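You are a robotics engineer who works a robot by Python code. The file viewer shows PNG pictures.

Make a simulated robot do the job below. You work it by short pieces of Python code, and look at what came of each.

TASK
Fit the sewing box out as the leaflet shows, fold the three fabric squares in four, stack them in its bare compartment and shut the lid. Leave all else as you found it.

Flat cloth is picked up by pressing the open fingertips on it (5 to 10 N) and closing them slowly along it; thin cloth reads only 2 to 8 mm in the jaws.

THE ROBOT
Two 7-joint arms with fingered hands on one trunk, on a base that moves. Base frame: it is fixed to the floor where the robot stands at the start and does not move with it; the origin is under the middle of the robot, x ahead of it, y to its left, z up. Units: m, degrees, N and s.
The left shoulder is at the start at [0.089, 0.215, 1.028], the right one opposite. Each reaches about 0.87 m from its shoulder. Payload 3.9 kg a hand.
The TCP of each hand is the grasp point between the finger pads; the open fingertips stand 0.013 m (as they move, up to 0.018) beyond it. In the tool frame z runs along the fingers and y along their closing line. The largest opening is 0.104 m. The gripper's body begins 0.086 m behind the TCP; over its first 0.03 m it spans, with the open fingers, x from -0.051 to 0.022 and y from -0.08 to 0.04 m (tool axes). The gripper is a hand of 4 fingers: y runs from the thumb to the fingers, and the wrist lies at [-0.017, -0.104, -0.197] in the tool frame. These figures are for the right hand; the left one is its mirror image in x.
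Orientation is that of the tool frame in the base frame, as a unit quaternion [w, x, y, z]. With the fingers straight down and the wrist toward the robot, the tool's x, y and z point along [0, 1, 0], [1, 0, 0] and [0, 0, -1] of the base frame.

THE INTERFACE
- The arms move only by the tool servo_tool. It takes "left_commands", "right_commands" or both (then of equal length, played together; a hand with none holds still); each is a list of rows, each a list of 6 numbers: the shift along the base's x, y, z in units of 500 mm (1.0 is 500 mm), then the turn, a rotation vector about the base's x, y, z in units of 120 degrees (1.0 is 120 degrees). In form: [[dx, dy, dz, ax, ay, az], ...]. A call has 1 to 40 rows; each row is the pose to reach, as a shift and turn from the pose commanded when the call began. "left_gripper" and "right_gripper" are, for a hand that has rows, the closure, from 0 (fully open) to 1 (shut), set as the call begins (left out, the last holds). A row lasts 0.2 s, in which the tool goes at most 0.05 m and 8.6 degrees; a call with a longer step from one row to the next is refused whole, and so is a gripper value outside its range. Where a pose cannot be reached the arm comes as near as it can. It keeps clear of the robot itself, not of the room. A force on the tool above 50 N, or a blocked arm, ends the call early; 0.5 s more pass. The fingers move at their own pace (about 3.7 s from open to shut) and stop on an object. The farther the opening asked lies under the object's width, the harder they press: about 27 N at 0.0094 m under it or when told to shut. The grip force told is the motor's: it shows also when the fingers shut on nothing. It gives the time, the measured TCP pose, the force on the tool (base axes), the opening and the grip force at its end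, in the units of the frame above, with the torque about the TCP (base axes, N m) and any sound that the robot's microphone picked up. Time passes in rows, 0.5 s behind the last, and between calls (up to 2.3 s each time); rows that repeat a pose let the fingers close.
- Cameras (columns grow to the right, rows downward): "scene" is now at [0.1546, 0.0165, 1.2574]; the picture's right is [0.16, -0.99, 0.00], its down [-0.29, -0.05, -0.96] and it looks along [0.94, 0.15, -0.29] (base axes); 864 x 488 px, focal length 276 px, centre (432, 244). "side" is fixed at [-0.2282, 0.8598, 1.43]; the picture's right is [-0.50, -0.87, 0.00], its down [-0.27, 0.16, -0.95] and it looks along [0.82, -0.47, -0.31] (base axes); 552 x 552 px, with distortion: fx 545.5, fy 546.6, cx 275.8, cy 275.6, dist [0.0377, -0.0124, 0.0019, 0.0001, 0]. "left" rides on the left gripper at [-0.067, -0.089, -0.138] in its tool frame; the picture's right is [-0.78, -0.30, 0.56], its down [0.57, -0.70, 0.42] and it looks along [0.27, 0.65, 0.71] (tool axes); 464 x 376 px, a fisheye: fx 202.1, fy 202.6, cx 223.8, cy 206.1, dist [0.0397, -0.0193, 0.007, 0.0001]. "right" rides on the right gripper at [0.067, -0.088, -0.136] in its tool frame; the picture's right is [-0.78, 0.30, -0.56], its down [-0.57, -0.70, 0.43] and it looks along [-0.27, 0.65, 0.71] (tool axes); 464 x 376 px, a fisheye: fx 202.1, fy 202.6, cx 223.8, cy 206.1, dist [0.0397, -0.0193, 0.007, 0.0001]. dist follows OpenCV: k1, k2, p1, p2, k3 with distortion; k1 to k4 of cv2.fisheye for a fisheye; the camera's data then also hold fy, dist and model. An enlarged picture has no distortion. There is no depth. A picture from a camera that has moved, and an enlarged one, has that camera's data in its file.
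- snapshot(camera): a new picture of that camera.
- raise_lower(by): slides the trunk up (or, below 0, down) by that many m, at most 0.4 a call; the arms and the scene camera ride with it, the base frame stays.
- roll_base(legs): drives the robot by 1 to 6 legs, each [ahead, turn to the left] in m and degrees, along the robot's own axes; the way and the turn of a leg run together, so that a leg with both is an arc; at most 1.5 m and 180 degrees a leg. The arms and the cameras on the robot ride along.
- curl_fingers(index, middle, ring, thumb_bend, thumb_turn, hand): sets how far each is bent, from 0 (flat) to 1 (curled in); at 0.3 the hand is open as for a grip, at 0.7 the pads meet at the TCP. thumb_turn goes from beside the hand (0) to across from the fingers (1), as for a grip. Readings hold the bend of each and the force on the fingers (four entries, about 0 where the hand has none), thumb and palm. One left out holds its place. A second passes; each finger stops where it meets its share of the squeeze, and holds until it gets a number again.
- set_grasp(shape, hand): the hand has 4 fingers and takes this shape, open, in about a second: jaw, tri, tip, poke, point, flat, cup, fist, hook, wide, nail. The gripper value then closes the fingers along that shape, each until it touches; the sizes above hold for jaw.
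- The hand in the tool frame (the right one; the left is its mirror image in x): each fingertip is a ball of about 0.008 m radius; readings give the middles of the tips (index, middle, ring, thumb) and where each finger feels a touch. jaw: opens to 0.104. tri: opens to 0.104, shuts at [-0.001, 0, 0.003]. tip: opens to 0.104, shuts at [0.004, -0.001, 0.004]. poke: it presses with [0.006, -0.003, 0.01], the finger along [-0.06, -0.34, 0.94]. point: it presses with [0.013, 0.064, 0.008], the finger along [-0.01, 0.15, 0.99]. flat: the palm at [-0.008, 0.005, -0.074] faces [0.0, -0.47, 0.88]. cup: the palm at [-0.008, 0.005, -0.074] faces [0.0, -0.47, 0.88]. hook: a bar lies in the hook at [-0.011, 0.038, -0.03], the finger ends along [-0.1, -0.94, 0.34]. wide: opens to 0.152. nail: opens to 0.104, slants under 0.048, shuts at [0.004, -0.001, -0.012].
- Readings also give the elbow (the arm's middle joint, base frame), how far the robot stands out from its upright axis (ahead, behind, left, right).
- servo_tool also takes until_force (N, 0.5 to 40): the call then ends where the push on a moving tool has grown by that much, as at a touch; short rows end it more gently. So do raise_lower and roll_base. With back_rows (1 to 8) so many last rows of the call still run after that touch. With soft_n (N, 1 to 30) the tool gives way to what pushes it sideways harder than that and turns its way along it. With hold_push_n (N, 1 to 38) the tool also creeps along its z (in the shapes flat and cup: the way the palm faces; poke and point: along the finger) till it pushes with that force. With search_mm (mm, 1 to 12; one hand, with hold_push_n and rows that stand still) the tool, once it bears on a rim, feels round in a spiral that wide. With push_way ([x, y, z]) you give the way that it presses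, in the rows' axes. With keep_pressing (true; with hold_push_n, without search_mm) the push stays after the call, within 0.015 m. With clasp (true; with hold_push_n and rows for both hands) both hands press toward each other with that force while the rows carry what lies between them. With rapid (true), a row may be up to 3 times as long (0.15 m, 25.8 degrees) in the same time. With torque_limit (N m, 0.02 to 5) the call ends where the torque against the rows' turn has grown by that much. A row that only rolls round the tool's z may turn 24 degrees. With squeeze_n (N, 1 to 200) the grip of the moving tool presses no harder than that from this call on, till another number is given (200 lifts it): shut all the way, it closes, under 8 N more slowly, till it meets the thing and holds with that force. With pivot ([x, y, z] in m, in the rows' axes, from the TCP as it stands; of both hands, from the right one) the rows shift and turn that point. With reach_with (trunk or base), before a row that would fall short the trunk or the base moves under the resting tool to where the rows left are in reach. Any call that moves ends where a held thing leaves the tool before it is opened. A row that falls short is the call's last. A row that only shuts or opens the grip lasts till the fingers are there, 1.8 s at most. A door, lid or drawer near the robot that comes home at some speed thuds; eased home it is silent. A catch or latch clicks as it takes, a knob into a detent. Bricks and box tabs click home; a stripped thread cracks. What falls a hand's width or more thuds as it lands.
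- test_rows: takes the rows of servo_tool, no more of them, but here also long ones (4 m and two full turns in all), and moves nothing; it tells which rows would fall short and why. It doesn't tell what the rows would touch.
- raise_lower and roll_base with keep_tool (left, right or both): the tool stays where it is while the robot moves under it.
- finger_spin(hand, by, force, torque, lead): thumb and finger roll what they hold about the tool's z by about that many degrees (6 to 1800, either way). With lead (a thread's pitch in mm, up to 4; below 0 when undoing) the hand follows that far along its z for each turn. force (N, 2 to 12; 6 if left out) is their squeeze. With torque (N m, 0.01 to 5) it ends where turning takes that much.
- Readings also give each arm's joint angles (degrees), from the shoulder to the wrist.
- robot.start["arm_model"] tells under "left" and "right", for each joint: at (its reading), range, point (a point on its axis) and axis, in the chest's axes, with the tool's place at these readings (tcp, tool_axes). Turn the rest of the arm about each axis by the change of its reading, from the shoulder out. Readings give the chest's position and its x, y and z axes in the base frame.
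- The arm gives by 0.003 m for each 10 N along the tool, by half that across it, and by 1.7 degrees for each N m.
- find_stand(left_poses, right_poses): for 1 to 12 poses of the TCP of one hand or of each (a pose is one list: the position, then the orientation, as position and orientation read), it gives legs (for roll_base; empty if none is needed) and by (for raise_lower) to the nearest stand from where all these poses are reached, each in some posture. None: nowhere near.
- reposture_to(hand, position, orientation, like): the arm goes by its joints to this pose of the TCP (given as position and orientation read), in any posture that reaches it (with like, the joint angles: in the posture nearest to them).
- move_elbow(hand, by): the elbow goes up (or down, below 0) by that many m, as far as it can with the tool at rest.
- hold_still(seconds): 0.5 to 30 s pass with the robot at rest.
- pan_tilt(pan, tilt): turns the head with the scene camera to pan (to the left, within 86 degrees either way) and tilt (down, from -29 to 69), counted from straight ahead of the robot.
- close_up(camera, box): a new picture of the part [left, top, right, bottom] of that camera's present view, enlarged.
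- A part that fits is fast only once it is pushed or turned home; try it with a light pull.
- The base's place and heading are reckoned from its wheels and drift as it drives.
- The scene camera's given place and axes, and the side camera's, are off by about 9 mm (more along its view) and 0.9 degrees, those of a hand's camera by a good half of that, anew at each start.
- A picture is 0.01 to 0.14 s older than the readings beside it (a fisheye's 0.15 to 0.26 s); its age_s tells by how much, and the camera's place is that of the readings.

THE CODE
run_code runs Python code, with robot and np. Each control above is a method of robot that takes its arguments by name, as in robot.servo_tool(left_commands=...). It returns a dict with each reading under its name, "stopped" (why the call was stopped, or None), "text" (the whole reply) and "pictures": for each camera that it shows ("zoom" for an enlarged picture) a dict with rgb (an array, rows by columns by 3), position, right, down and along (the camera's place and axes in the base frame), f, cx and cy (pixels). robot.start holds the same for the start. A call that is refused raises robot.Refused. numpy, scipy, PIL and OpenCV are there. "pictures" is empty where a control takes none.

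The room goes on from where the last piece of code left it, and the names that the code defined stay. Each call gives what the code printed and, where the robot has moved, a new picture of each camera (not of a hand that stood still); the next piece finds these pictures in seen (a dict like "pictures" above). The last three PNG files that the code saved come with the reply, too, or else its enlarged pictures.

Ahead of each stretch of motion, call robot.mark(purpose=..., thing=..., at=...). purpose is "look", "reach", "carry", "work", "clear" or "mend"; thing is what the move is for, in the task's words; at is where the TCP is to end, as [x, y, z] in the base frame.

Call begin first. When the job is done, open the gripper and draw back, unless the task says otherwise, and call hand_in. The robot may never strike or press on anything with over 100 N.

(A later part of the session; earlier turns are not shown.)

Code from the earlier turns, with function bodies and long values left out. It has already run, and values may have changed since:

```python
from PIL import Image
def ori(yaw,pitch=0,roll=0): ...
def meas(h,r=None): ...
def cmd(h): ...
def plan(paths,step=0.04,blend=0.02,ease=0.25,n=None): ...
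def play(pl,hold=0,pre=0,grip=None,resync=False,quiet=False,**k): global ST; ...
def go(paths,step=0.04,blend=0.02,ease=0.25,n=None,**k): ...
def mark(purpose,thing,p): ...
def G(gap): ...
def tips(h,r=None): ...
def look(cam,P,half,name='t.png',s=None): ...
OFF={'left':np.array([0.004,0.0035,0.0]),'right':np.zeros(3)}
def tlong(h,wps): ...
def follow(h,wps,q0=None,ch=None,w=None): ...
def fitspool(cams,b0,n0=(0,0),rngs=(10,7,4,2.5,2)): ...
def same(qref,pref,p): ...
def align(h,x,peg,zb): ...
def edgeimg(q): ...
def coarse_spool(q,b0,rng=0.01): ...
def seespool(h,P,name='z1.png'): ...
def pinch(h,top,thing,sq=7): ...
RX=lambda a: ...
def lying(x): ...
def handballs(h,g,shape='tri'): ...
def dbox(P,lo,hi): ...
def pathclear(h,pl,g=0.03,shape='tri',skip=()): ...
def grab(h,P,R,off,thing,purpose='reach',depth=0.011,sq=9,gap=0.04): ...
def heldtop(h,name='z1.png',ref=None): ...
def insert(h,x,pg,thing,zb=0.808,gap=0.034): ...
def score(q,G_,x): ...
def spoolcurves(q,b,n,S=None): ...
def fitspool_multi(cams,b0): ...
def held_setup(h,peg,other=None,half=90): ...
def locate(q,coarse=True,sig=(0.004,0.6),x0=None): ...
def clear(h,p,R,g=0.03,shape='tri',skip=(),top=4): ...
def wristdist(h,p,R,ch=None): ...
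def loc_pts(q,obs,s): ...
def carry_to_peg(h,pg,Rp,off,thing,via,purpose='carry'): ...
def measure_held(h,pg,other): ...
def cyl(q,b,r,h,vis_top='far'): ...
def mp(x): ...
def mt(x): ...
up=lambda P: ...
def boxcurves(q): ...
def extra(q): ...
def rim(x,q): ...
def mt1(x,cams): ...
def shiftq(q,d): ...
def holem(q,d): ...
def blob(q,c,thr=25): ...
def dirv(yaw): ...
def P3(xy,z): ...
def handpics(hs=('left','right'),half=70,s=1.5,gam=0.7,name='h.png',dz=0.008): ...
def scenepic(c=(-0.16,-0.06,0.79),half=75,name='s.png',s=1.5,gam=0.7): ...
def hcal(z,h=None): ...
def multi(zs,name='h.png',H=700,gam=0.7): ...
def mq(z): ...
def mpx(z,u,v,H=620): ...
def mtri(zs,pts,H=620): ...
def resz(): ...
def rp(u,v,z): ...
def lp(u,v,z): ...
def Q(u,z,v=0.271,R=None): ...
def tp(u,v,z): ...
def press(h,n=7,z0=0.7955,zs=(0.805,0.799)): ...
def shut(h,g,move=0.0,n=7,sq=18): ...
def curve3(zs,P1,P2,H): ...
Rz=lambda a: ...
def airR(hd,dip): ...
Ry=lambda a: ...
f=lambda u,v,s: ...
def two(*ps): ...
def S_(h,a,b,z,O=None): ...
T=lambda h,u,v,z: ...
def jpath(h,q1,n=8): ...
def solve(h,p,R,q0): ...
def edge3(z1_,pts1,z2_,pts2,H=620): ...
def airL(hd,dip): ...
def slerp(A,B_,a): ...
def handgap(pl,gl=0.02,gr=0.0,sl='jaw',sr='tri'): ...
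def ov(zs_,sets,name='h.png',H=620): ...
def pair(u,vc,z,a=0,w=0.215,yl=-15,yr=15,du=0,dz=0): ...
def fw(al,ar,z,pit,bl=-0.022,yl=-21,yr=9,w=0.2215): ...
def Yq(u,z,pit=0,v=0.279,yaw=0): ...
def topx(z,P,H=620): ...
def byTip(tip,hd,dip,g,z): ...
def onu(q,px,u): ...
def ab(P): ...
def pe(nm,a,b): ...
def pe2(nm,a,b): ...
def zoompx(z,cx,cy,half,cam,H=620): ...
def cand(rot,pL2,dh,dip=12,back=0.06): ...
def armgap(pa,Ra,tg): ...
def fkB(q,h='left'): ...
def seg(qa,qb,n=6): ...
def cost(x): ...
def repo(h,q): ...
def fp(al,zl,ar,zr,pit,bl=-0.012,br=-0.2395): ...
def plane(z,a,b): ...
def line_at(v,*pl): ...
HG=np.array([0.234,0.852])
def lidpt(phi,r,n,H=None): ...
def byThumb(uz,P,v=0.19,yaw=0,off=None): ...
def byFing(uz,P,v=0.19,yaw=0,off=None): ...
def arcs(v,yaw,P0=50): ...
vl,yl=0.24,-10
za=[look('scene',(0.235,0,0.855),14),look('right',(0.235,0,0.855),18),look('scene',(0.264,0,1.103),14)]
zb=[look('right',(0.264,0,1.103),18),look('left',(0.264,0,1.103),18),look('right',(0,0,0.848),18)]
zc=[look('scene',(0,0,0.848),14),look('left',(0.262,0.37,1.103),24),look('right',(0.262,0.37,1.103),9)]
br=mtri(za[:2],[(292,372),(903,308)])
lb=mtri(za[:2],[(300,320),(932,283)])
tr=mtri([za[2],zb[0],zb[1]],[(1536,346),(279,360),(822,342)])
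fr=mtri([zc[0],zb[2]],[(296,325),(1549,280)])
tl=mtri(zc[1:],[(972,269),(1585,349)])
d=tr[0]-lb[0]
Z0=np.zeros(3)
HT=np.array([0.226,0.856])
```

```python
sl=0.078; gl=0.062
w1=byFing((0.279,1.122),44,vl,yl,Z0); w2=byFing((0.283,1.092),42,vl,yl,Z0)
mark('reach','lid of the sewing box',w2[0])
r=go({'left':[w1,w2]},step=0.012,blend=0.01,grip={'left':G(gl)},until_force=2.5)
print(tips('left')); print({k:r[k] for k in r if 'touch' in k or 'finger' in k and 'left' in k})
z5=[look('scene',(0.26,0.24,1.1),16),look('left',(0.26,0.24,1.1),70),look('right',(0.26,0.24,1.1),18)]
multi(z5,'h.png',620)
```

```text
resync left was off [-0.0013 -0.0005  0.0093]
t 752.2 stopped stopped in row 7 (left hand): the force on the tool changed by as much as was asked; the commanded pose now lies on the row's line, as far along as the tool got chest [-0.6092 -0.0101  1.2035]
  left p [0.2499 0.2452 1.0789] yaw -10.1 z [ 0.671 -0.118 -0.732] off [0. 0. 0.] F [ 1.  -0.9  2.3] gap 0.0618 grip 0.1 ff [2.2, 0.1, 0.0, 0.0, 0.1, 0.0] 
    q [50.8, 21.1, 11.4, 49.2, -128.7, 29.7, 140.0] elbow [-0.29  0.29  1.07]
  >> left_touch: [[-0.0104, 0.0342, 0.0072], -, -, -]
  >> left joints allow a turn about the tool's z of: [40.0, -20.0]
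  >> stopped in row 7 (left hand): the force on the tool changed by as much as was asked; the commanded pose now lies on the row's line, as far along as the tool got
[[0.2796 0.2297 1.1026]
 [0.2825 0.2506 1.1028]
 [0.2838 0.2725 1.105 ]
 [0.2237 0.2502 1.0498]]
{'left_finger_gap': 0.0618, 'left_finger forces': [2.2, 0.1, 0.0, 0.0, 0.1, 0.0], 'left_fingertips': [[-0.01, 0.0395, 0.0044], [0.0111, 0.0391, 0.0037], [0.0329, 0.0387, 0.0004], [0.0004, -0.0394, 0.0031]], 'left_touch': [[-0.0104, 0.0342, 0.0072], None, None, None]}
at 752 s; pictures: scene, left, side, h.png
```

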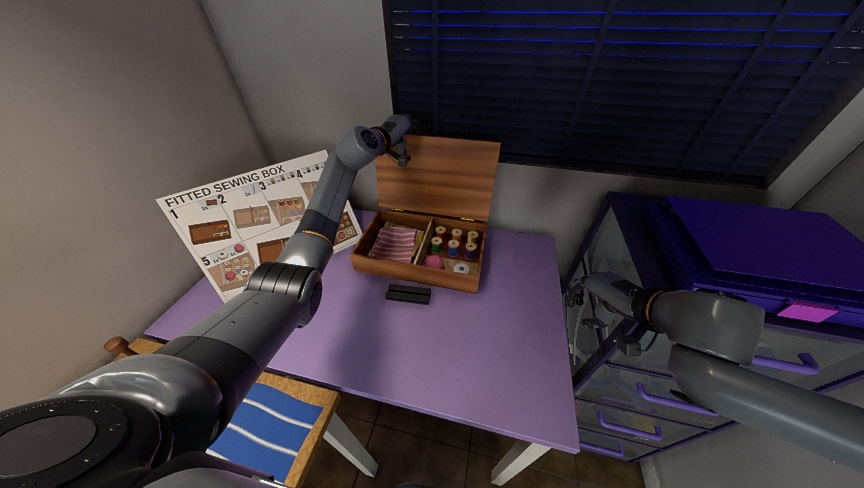

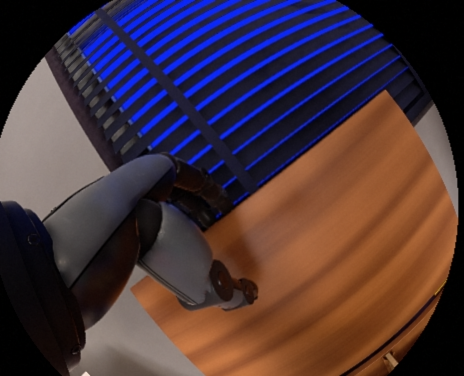

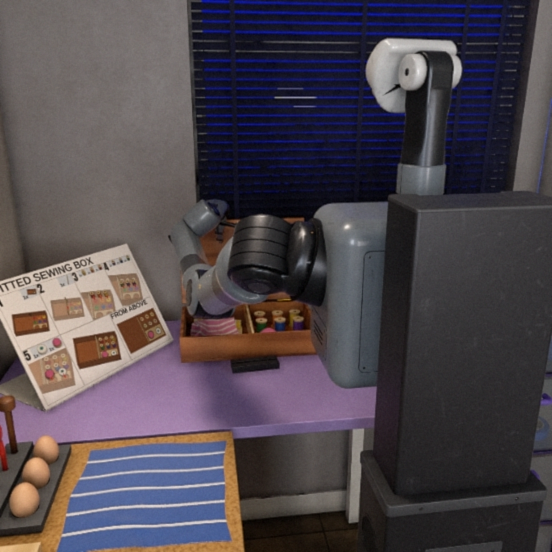

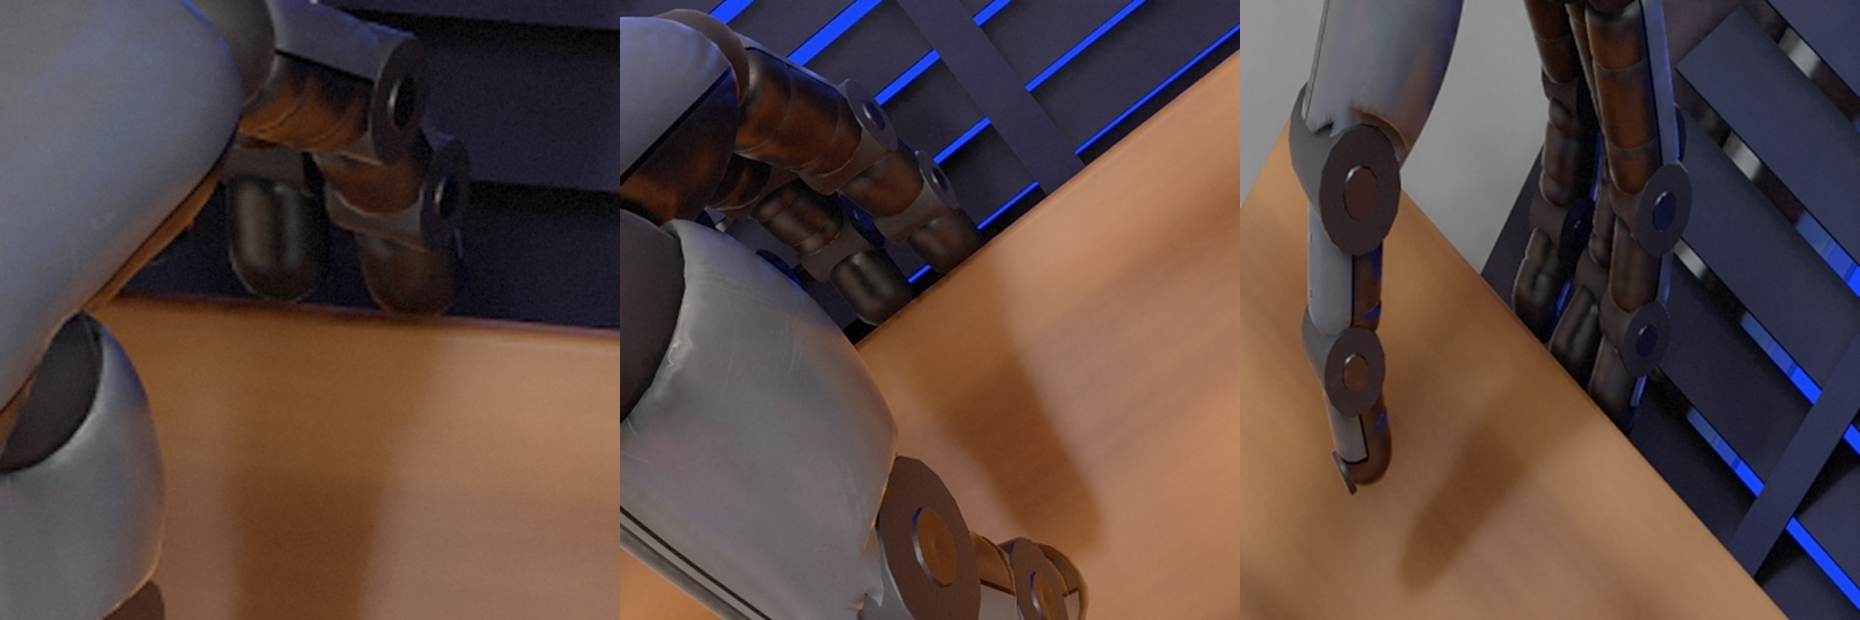

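```python
w1=byFing((0.2925,1.1025),42,vl,yl,Z0); w2=byFing((0.296,1.084),41,vl,yl,Z0)
mark('reach','lid of the sewing box',w2[0])
r=go({'left':[w1,w2]},step=0.008,blend=0.004,until_force=2.5)
print(tips('left')); print(r['left_touch'])
z5=[look('scene',(0.26,0.24,1.1),16),look('left',(0.26,0.24,1.1),70),look('right',(0.26,0.24,1.1),18)]
multi(z5,'h.png',620)
```

```text
t 753.9 stopped None chest [-0.6089 -0.01    1.2035]
  left p [0.2639 0.2461 1.0616] yaw -10.2 z [ 0.653 -0.116 -0.748] off [ 0.1  0.4 -0.6] F [-0.3 -0.9  0.6] gap 0.0609 grip 0.0 ff [0.1, 0.0, 0.0, 0.1, 0.0, 0.1] 
    q [54.3, 20.5, 12.0, 40.7, -124.6, 27.1, 133.0] elbow [-0.28  0.28  1.08]
  >> left joints allow a turn about the tool's z of: [30.0, 0.0]
[[0.2929 0.2304 1.0837]
 [0.297  0.2514 1.0848]
 [0.2984 0.2733 1.087 ]
 [0.237  0.2513 1.0331]]
Traceback (most recent call last):
  File "code392", line 4, in <module>
    print(tips('left')); print(r['left_touch'])
                               ~^^^^^^^^^^^^^^
KeyError: 'left_touch'
at 754 s; pictures: scene, left, side
```

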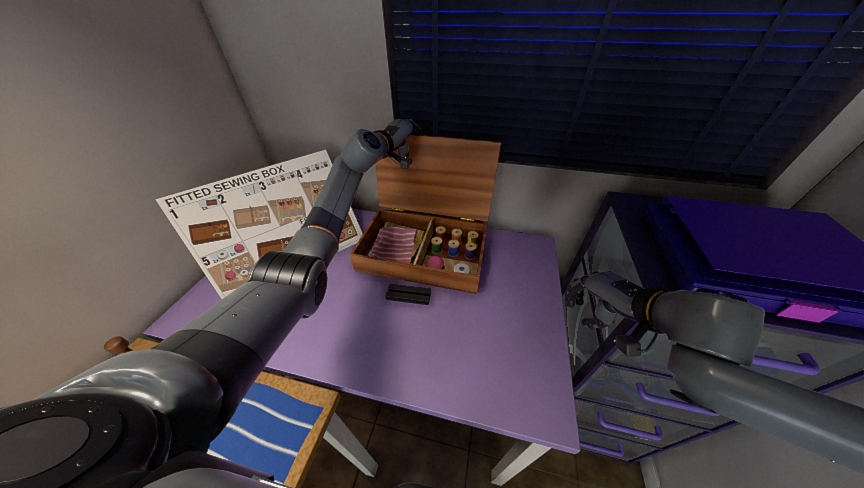

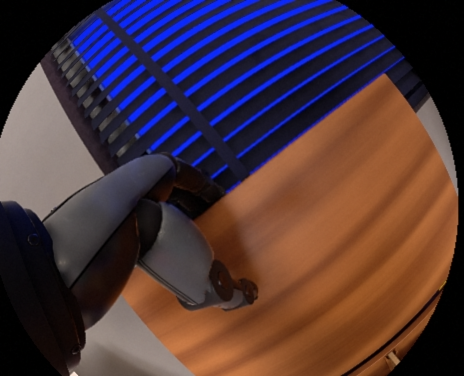

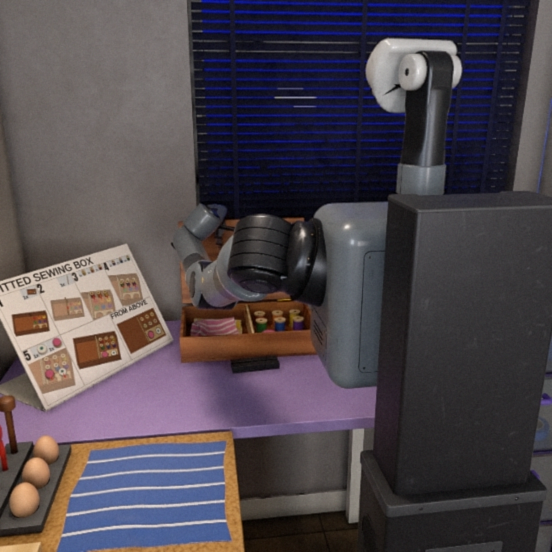

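```python
sl=0.077
wps=[byThumb(lidpt(f,r_,-0.013),P_,vl+0.011,yl) for f,r_,P_ in [(90,0.179,41),(84,0.184,42),(76,0.192,43)]]
for p,R in wps:
    f=p+OFF['left']+R@np.array([-0.01,sl/2,0.004]); print(p.round(3),f.round(3),np.linalg.norm(f[[0,2]]-HG))
mark('work','lid of the sewing box',wps[-1][0])
r=go({'left':wps},step=0.01,blend=0.01,ease=0.1,until_force=5)
print(tips('left')); print(r.get('left_touch'))
z5=[look('scene',(0.18,0.2,1.0),60),look('left',(0.19,0.24,1.08),90),look('right',(0.18,0.2,1.0),60)]
multi(z5,'h.png',620)
```

```text
[0.245 0.242 1.062] [0.278 0.231 1.081] 0.23357708713589712
[0.226 0.242 1.065] [0.258 0.231 1.085] 0.23429874724426186
[0.198 0.242 1.067] [0.23  0.231 1.088] 0.2356493999651914
t 756.9 stopped None chest [-0.6091 -0.01    1.2035]
  left p [0.1987 0.2427 1.0661] yaw -9.8 z [ 0.676 -0.118 -0.727] off [ 0.3  0.4 -0.7] F [ 0.  -0.9  1.2] gap 0.0627 grip 0.1 ff [0.7, 0.1, 0.1, 0.0, 0.0, 0.0] 
    q [38.7, 20.6, 11.2, 68.7, -135.2, 34.3, 150.3] elbow [-0.33  0.3   1.02]
  >> left_touch: [[-0.0118, 0.0363, -0.0146], -, -, -]
  >> left joints allow a turn about the tool's z of: [80.0, -20.0]
[[0.2287 0.2277 1.0892]
 [0.2311 0.2484 1.0902]
 [0.2323 0.2703 1.0923]
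 [0.1726 0.2476 1.0368]]
[[-0.0118, 0.0363, -0.0146], None, None, None]
at 757 s; pictures: scene, left, side, h.png
```

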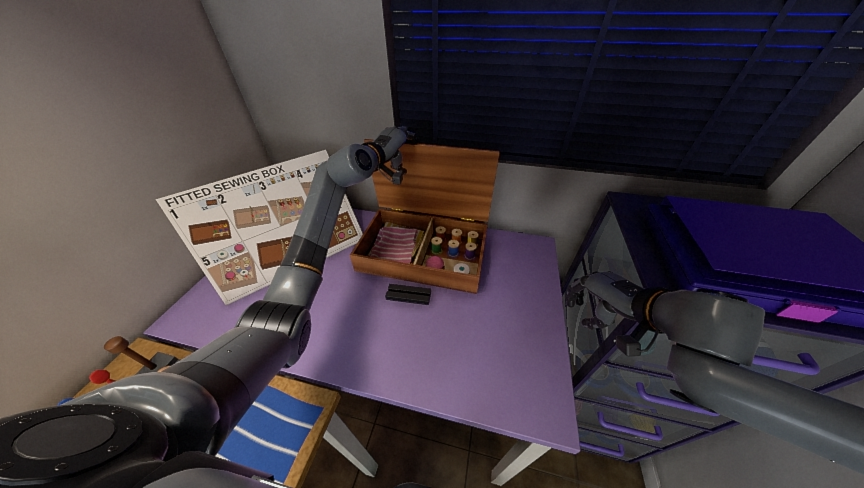

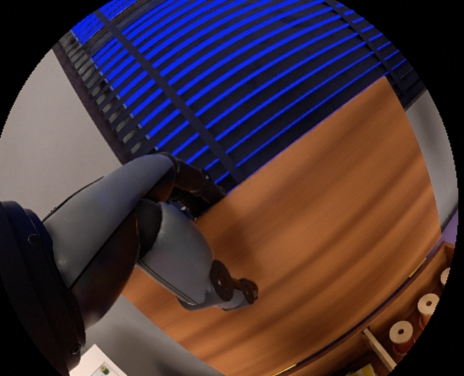

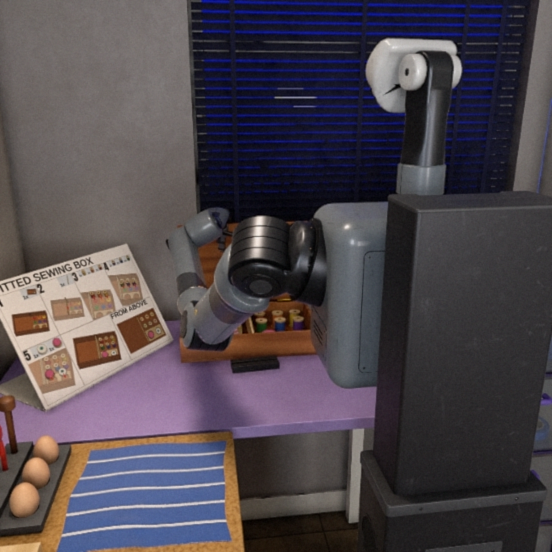

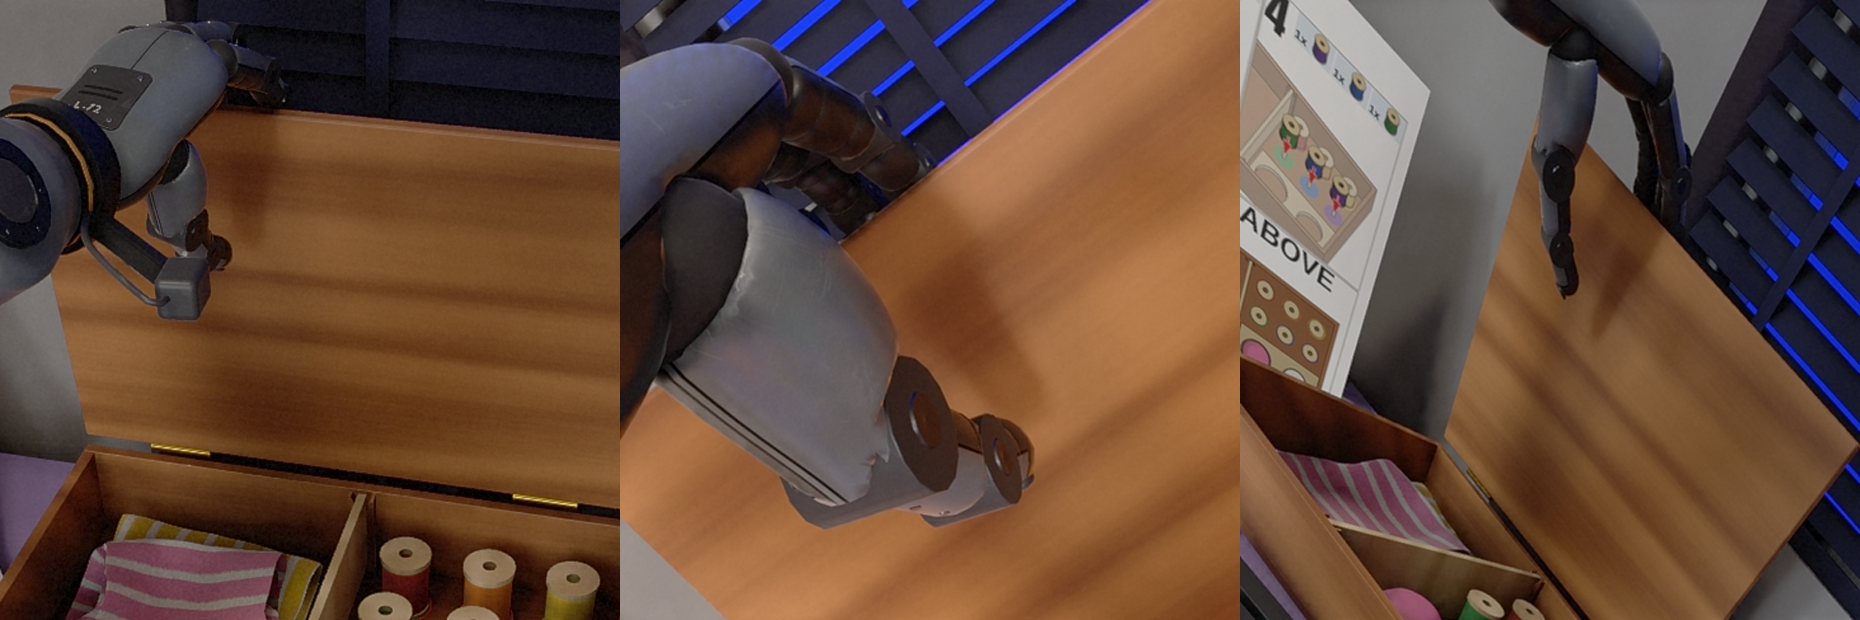

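```python
wps=[byThumb(lidpt(f,r_,-0.013),P_,vl+0.011,yl) for f,r_,P_ in [(68,0.201,44.5),(60,0.209,46),(52,0.216,47.5),(44,0.222,49),(36,0.227,50),(28,0.231,50),(20,0.234,50),(12,0.236,50)]]
print(tlong('left',wps))
mark('work','lid of the sewing box',wps[-1][0])
r=go({'left':wps},step=0.018,blend=0.015,ease=0.3)
print(tips('left')); print(r.get('left_touch'))
z5=[look('scene',(0.05,0.2,0.86),60),look('left',(0.0,0.24,0.88),90),look('right',(0.02,0.2,0.87),45)]
multi(z5,'h.png',620)
```

```text
every row is in reach
t 761.1 stopped None chest [-0.609  -0.0098  1.2042]
  left p [0.0207 0.244  0.9222] yaw -9.7 z [ 0.756 -0.136 -0.64 ] off [ 0.5  1.  -0.8] F [-1.  -1.2 -0.6] gap 0.0601 grip 0.1 ff [0.0, 0.1, 0.0, 0.0, 1.4, 0.0] 
    q [-0.7, 39.1, -12.5, 95.0, -97.5, -2.4, 135.8] elbow [-0.52  0.39  0.98]
  >> left_touch: [-, -, -, [-0.0004, -0.0363, -0.0123]]
  >> left joints allow a turn about the tool's z of: [30.0, 0.0]
[[ 0.0457  0.2303  0.9488]
 [ 0.0501  0.2502  0.9498]
 [ 0.0511  0.2722  0.9515]
 [-0.0034  0.2484  0.89  ]]
[None, None, None, [-0.0004, -0.0363, -0.0123]]
at 761 s; pictures: scene, left, side, h.png
```

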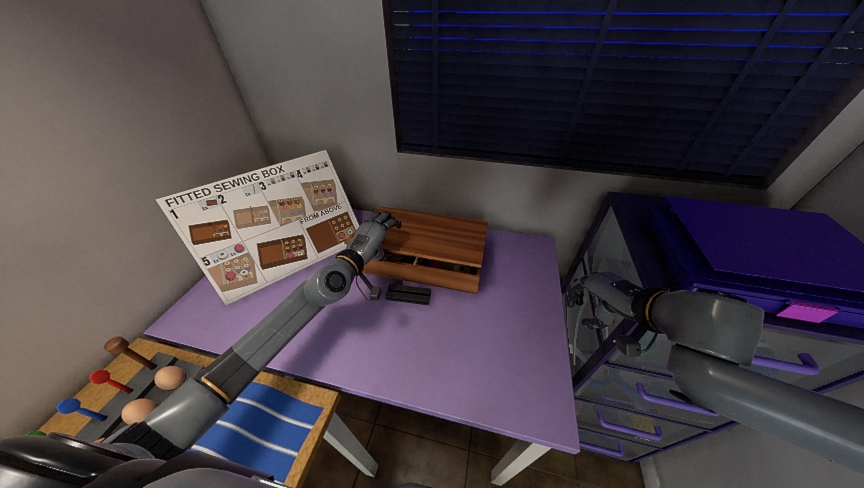

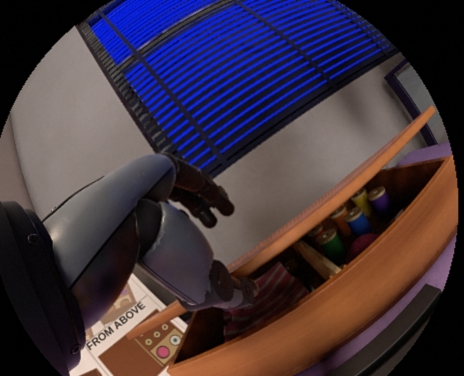

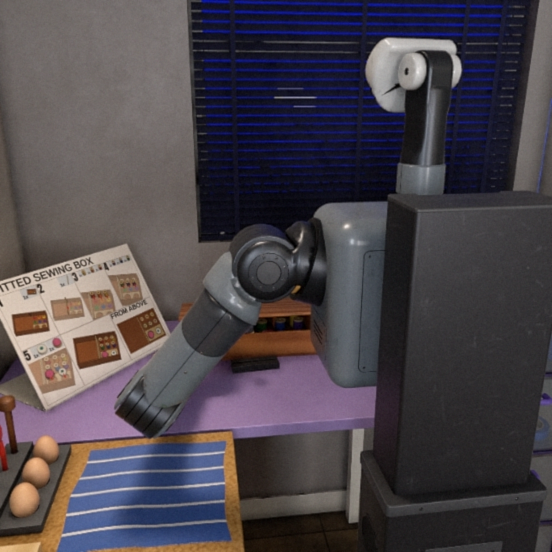

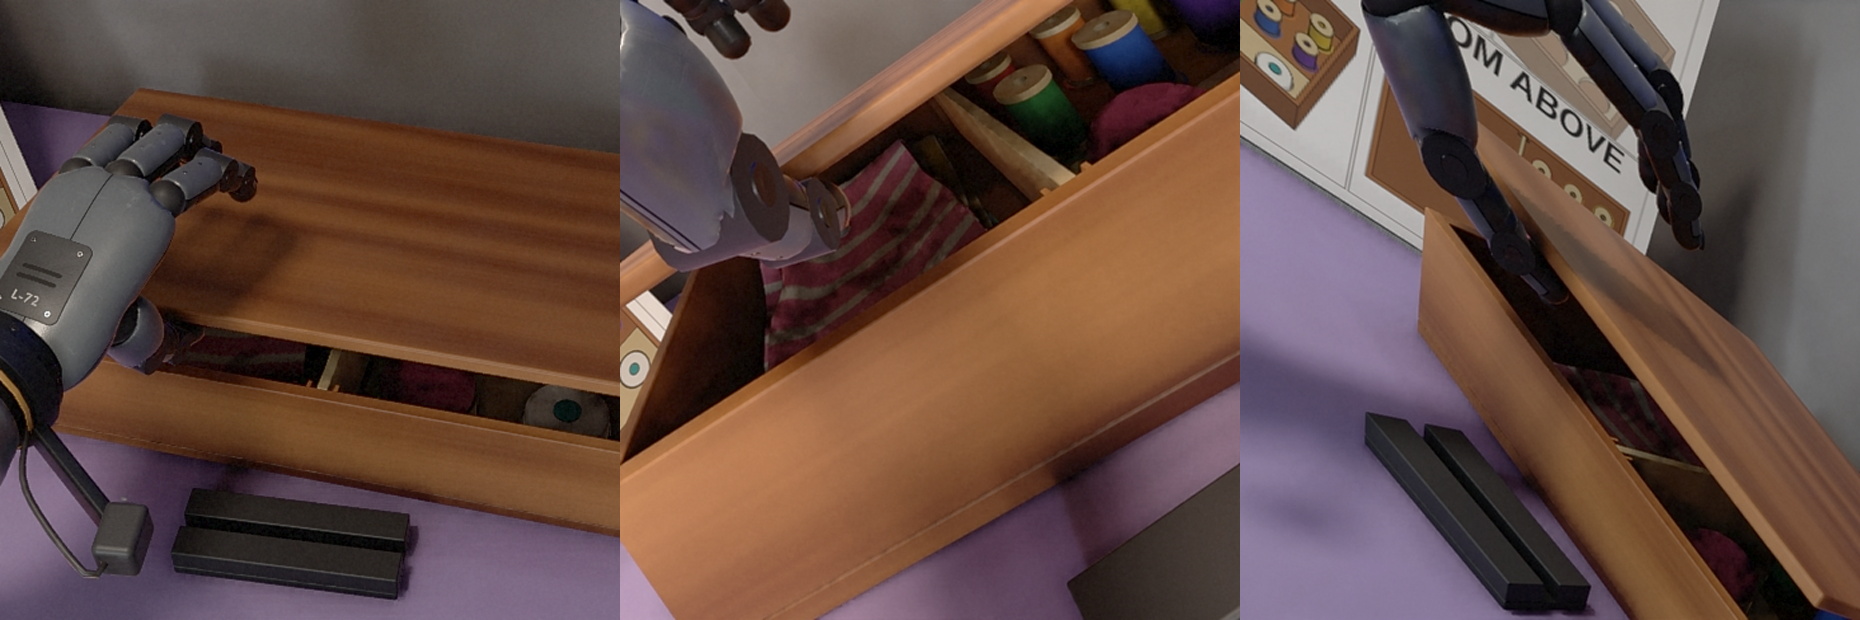

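```python
wps=[byThumb(uz,50,0.248,yl,Z0) for uz in [(-0.013,0.869),(-0.0155,0.854),(-0.016,0.835)]]
mark('work','lid of the sewing box',wps[-1][0])
r=go({'left':wps},step=0.0045,blend=0.008,ease=0.3,until_force=4)
print(tips('left')); print(r.get('left_touch')); print(r['text'][:600])
z5=[look('scene',(0.05,0.2,0.86),60),look('left',(0.0,0.24,0.85),90),look('right',(0.08,0.0,0.85),45)]
multi(z5,'h.png',620)
```

```text
t 764.8 stopped None chest [-0.609  -0.0099  1.2042]
  left p [0.007  0.2448 0.8669] yaw -9.7 z [ 0.756 -0.136 -0.64 ] off [ 0.3  0.8 -0.3] F [-0.4 -0.7  0.6] gap 0.0623 grip 0.2 ff [0.0, 0.0, 0.0, 0.0, 0.0, 0.0] 
    q [2.8, 50.2, -26.8, 89.8, -105.9, -16.6, 155.4] elbow [-0.51  0.43  1.01]
  >> left joints allow a turn about the tool's z of: [130.0, -80.0]
[[ 0.0321  0.231   0.8935]
 [ 0.0364  0.2509  0.8945]
 [ 0.0375  0.2729  0.8962]
 [-0.0164  0.2493  0.8343]]
None
clock: 764.8
left_position: [0.9647, 0.3211, 0.8669]
left_orientation: [0.372, 0.792, 0.44, 0.204]
left_ft_force: [-0.6, -0.5, 0.6]
left_wrist_torque: [0.08, 0.05, 0.11]
left_finger_gap: 0.0623
left_grasp_force: 0.2
left_shape: jaw
left_bend: [0.47, 0.46, 0.46, 0.46, 1.0]
left_finger forces: [0.0, 0.0, 0.0, 0.0, 0.0, 0.0]
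left_fingertips: [[-0.0093, 0.0377, 0.0038], [0.0111, 0.0391, 0.0037], [0.0329, 0.0387, 0.0004], [0.0005, -0.0403, 0.0025]]
left_joint angles: [2.8, 50.2, -26.8, 89.8, -105.9, -16.6, 155.4]
left_elbow: [0.5569, 0.6831, 1.0098]
right_position: [0.6856, -0.045, 0.9351]
right_or
at 765 s; pictures: scene, left, side, h.png
```

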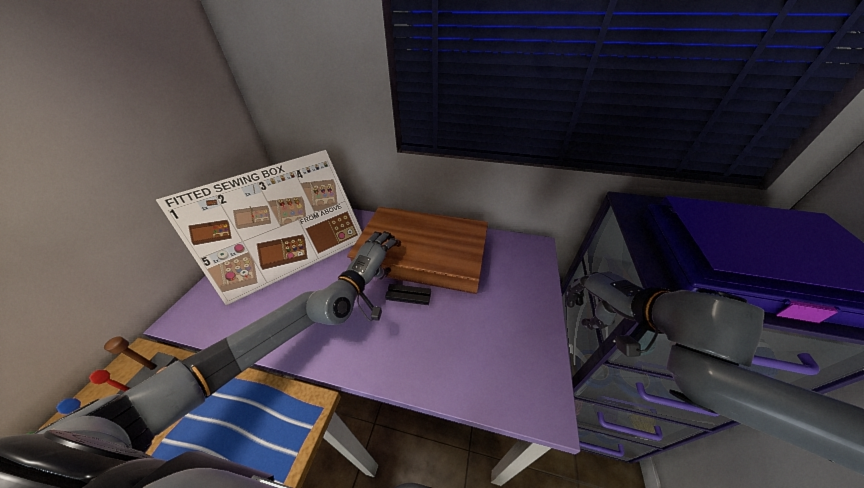

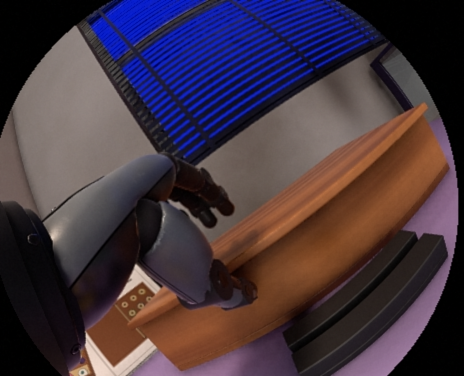

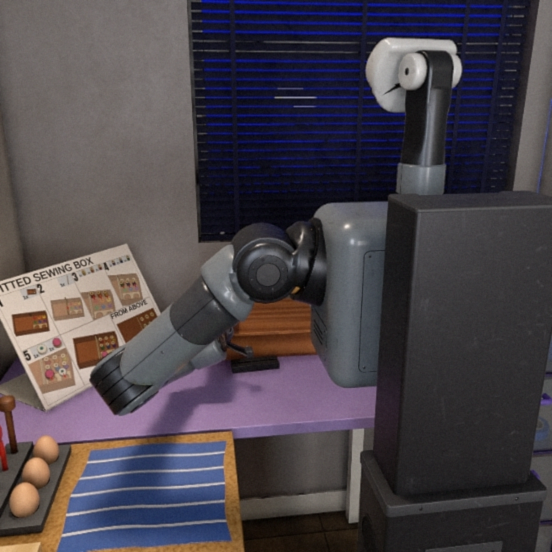

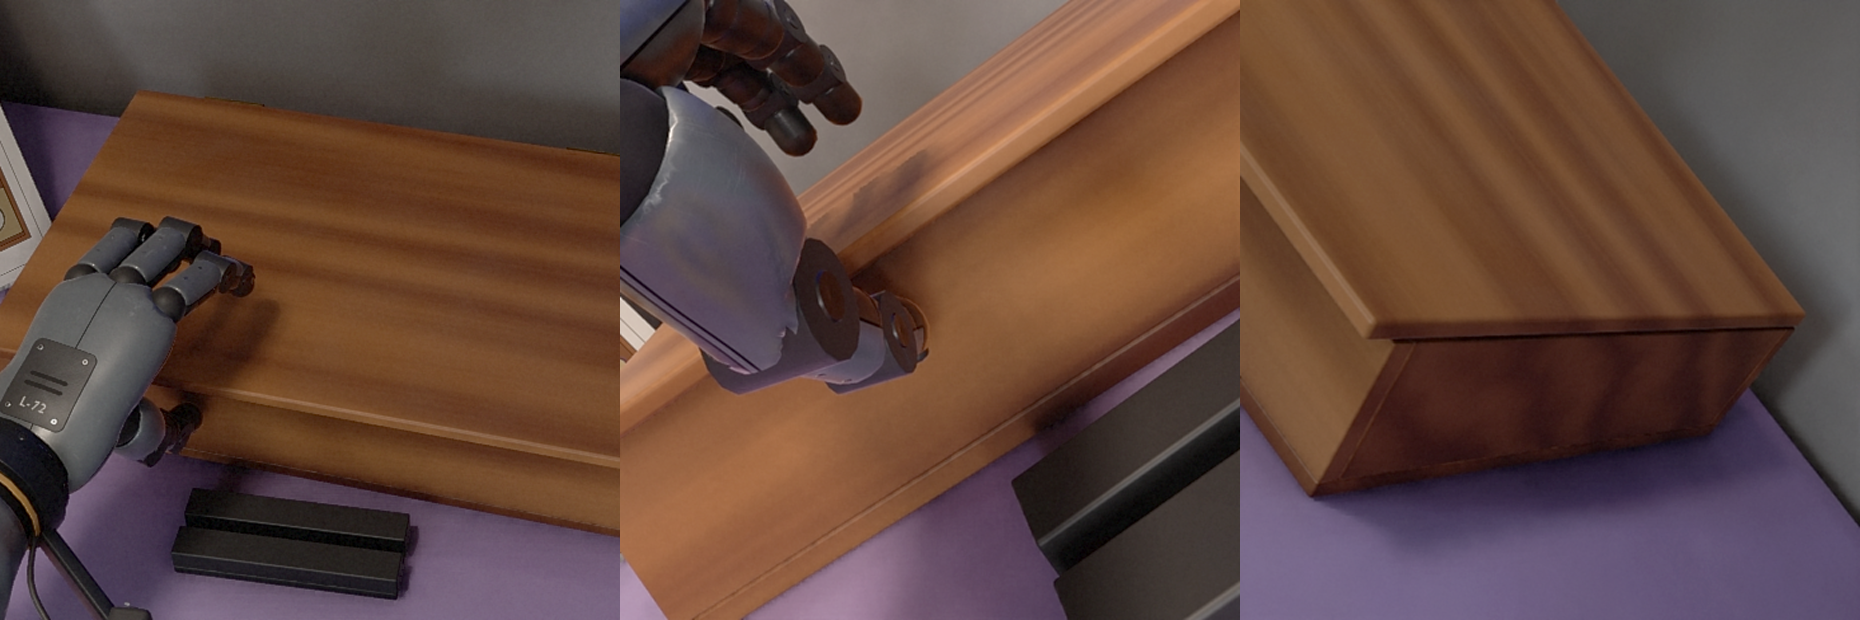

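```python
print([l for l in r['text'].split('\n') if 'sound' in l.lower() or 'hear' in l.lower() or 'thud' in l.lower()], [k for k in r if 'sound' in k])
z6=[look('right',(0.0,0.0,0.85),9),look('right',(0.22,0.0,0.85),7),look('left',(0.0,0.37,0.85),14)]
multi(z6,'h.png',620)
wps=[(cmd('left')[0]+[-0.05,0.003,0.002],ori(yl,50)),(np.array([-0.11,0.26,0.93]),ori(yl,52)),(np.array([-0.15,0.27,0.99]),ori(yl,55))]
follow('left',wps); print(wristdist('left',*wps[-1]))
```

```text
[] []
    [-0.01  0.24  0.87] [   0.   51.  -26.   92. -105.  -17.  154.] 0.0 elbow [-0.52  0.43  1.01]
    [-0.1   0.26  0.92] [ -21.   59.  -14.  113. -100.  -20.  149.] 0.0 elbow [-0.61  0.46  1.05]
    [-0.15  0.27  0.99] [-40.  66.   2. 126. -98. -24. 154.] 0.0 elbow [-0.66  0.47  1.12]
0.28478717465276976
at 765 s; pictures: h.png
```

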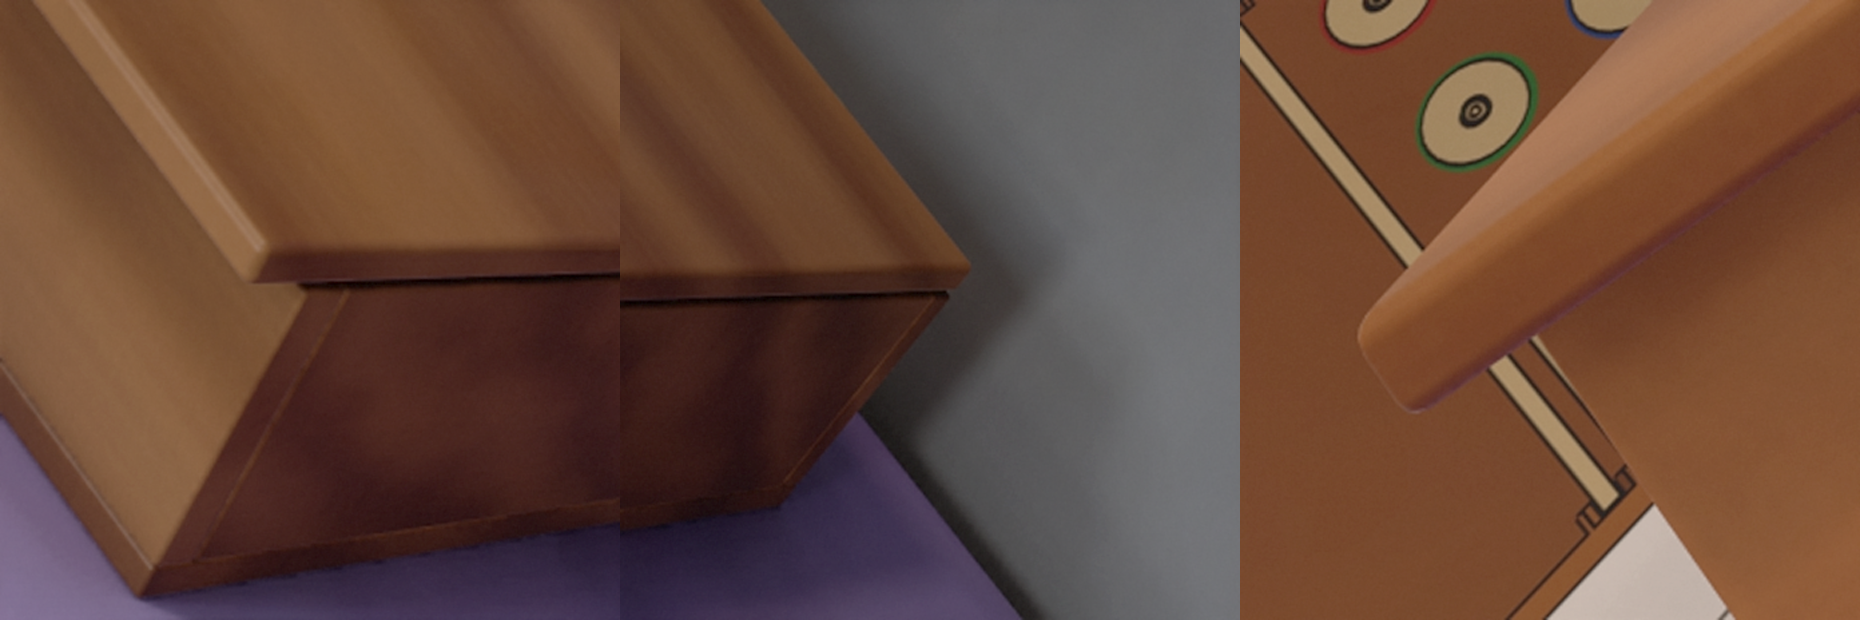

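```python
p,R=cmd('right'); print(p,R.round(2),[ (p+R@np.array(x)).round(3) for x in ([0,0.075,0.012],[0,-0.069,0.012])])
wps=[(cmd('left')[0]+[-0.05,0.003,0.003],ori(yl,50)),(np.array([-0.10,0.255,0.915]),ori(yl,50)),(np.array([-0.135,0.26,0.96]),ori(yl,50))]
print(wristdist('left',*wps[-1]))
mark('clear','sewing box',wps[-1][0])
pl_=plan({'left':wps},step=0.025,blend=0.03,ease=0.3)
pl_['right']=[cmd('right')]*len(pl_['left'])
r=play(pl_,grip={'left':0,'right':0})
ps=[robot.snapshot(camera=c)['pictures'][c] for c in ('scene','side')]
Image.fromarray(ps[0]['rgb']).resize((1728,976),Image.LANCZOS).save('a.png')
multi([look('scene',(0.08,0.2,0.84),75),look('left',(0.08,0.2,0.84),130),look('right',(0.08,0.2,0.84),80)],'h.png',620)
```

```text
[-0.1143 -0.1992  0.9351] [[-0.44  0.88  0.16]
 [ 0.9   0.44  0.07]
 [-0.    0.17 -0.98]] [array([-0.046, -0.165,  0.936]), array([-0.173, -0.228,  0.911])]
0.29768646800576803
t 767.1 stopped None chest [-0.6092 -0.0099  1.2039]
  left p [-0.1349  0.2606  0.959 ] yaw -10.0 z [ 0.759 -0.133 -0.637] off [ 0.1  0.6 -1. ] F [-0.4 -0.8  0.5] gap 0.1038 grip 0.0 ff [0.1, 0.1, 0.1, 0.0, 0.0, 0.1] 
    q [-33.1, 59.5, -4.1, 123.2, -92.5, -16.4, 142.2] elbow [-0.65  0.45  1.08]
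  right p [-0.1149 -0.1992  0.9352] yaw 26.4 z [ 0.157  0.077 -0.985] off [-0.6 -0.   0.1] F [-0.5  0.4  0.8] gap 0.1012 grip 0.0 ff [0.0, 0.0, 0.1, 0.0, 0.0, 0.0] 
    q [25.6, 92.6, -54.2, 137.8, 25.0, -33.3, 62.4] elbow [-0.46 -0.52  1.21]
  >> left joints allow a turn about the tool's z of: [50.0, -120.0]
  >> right joints allow a turn about the tool's z of: [120.0, -20.0]
at 767 s; pictures: scene, right, left, side, a.png, h.png
```

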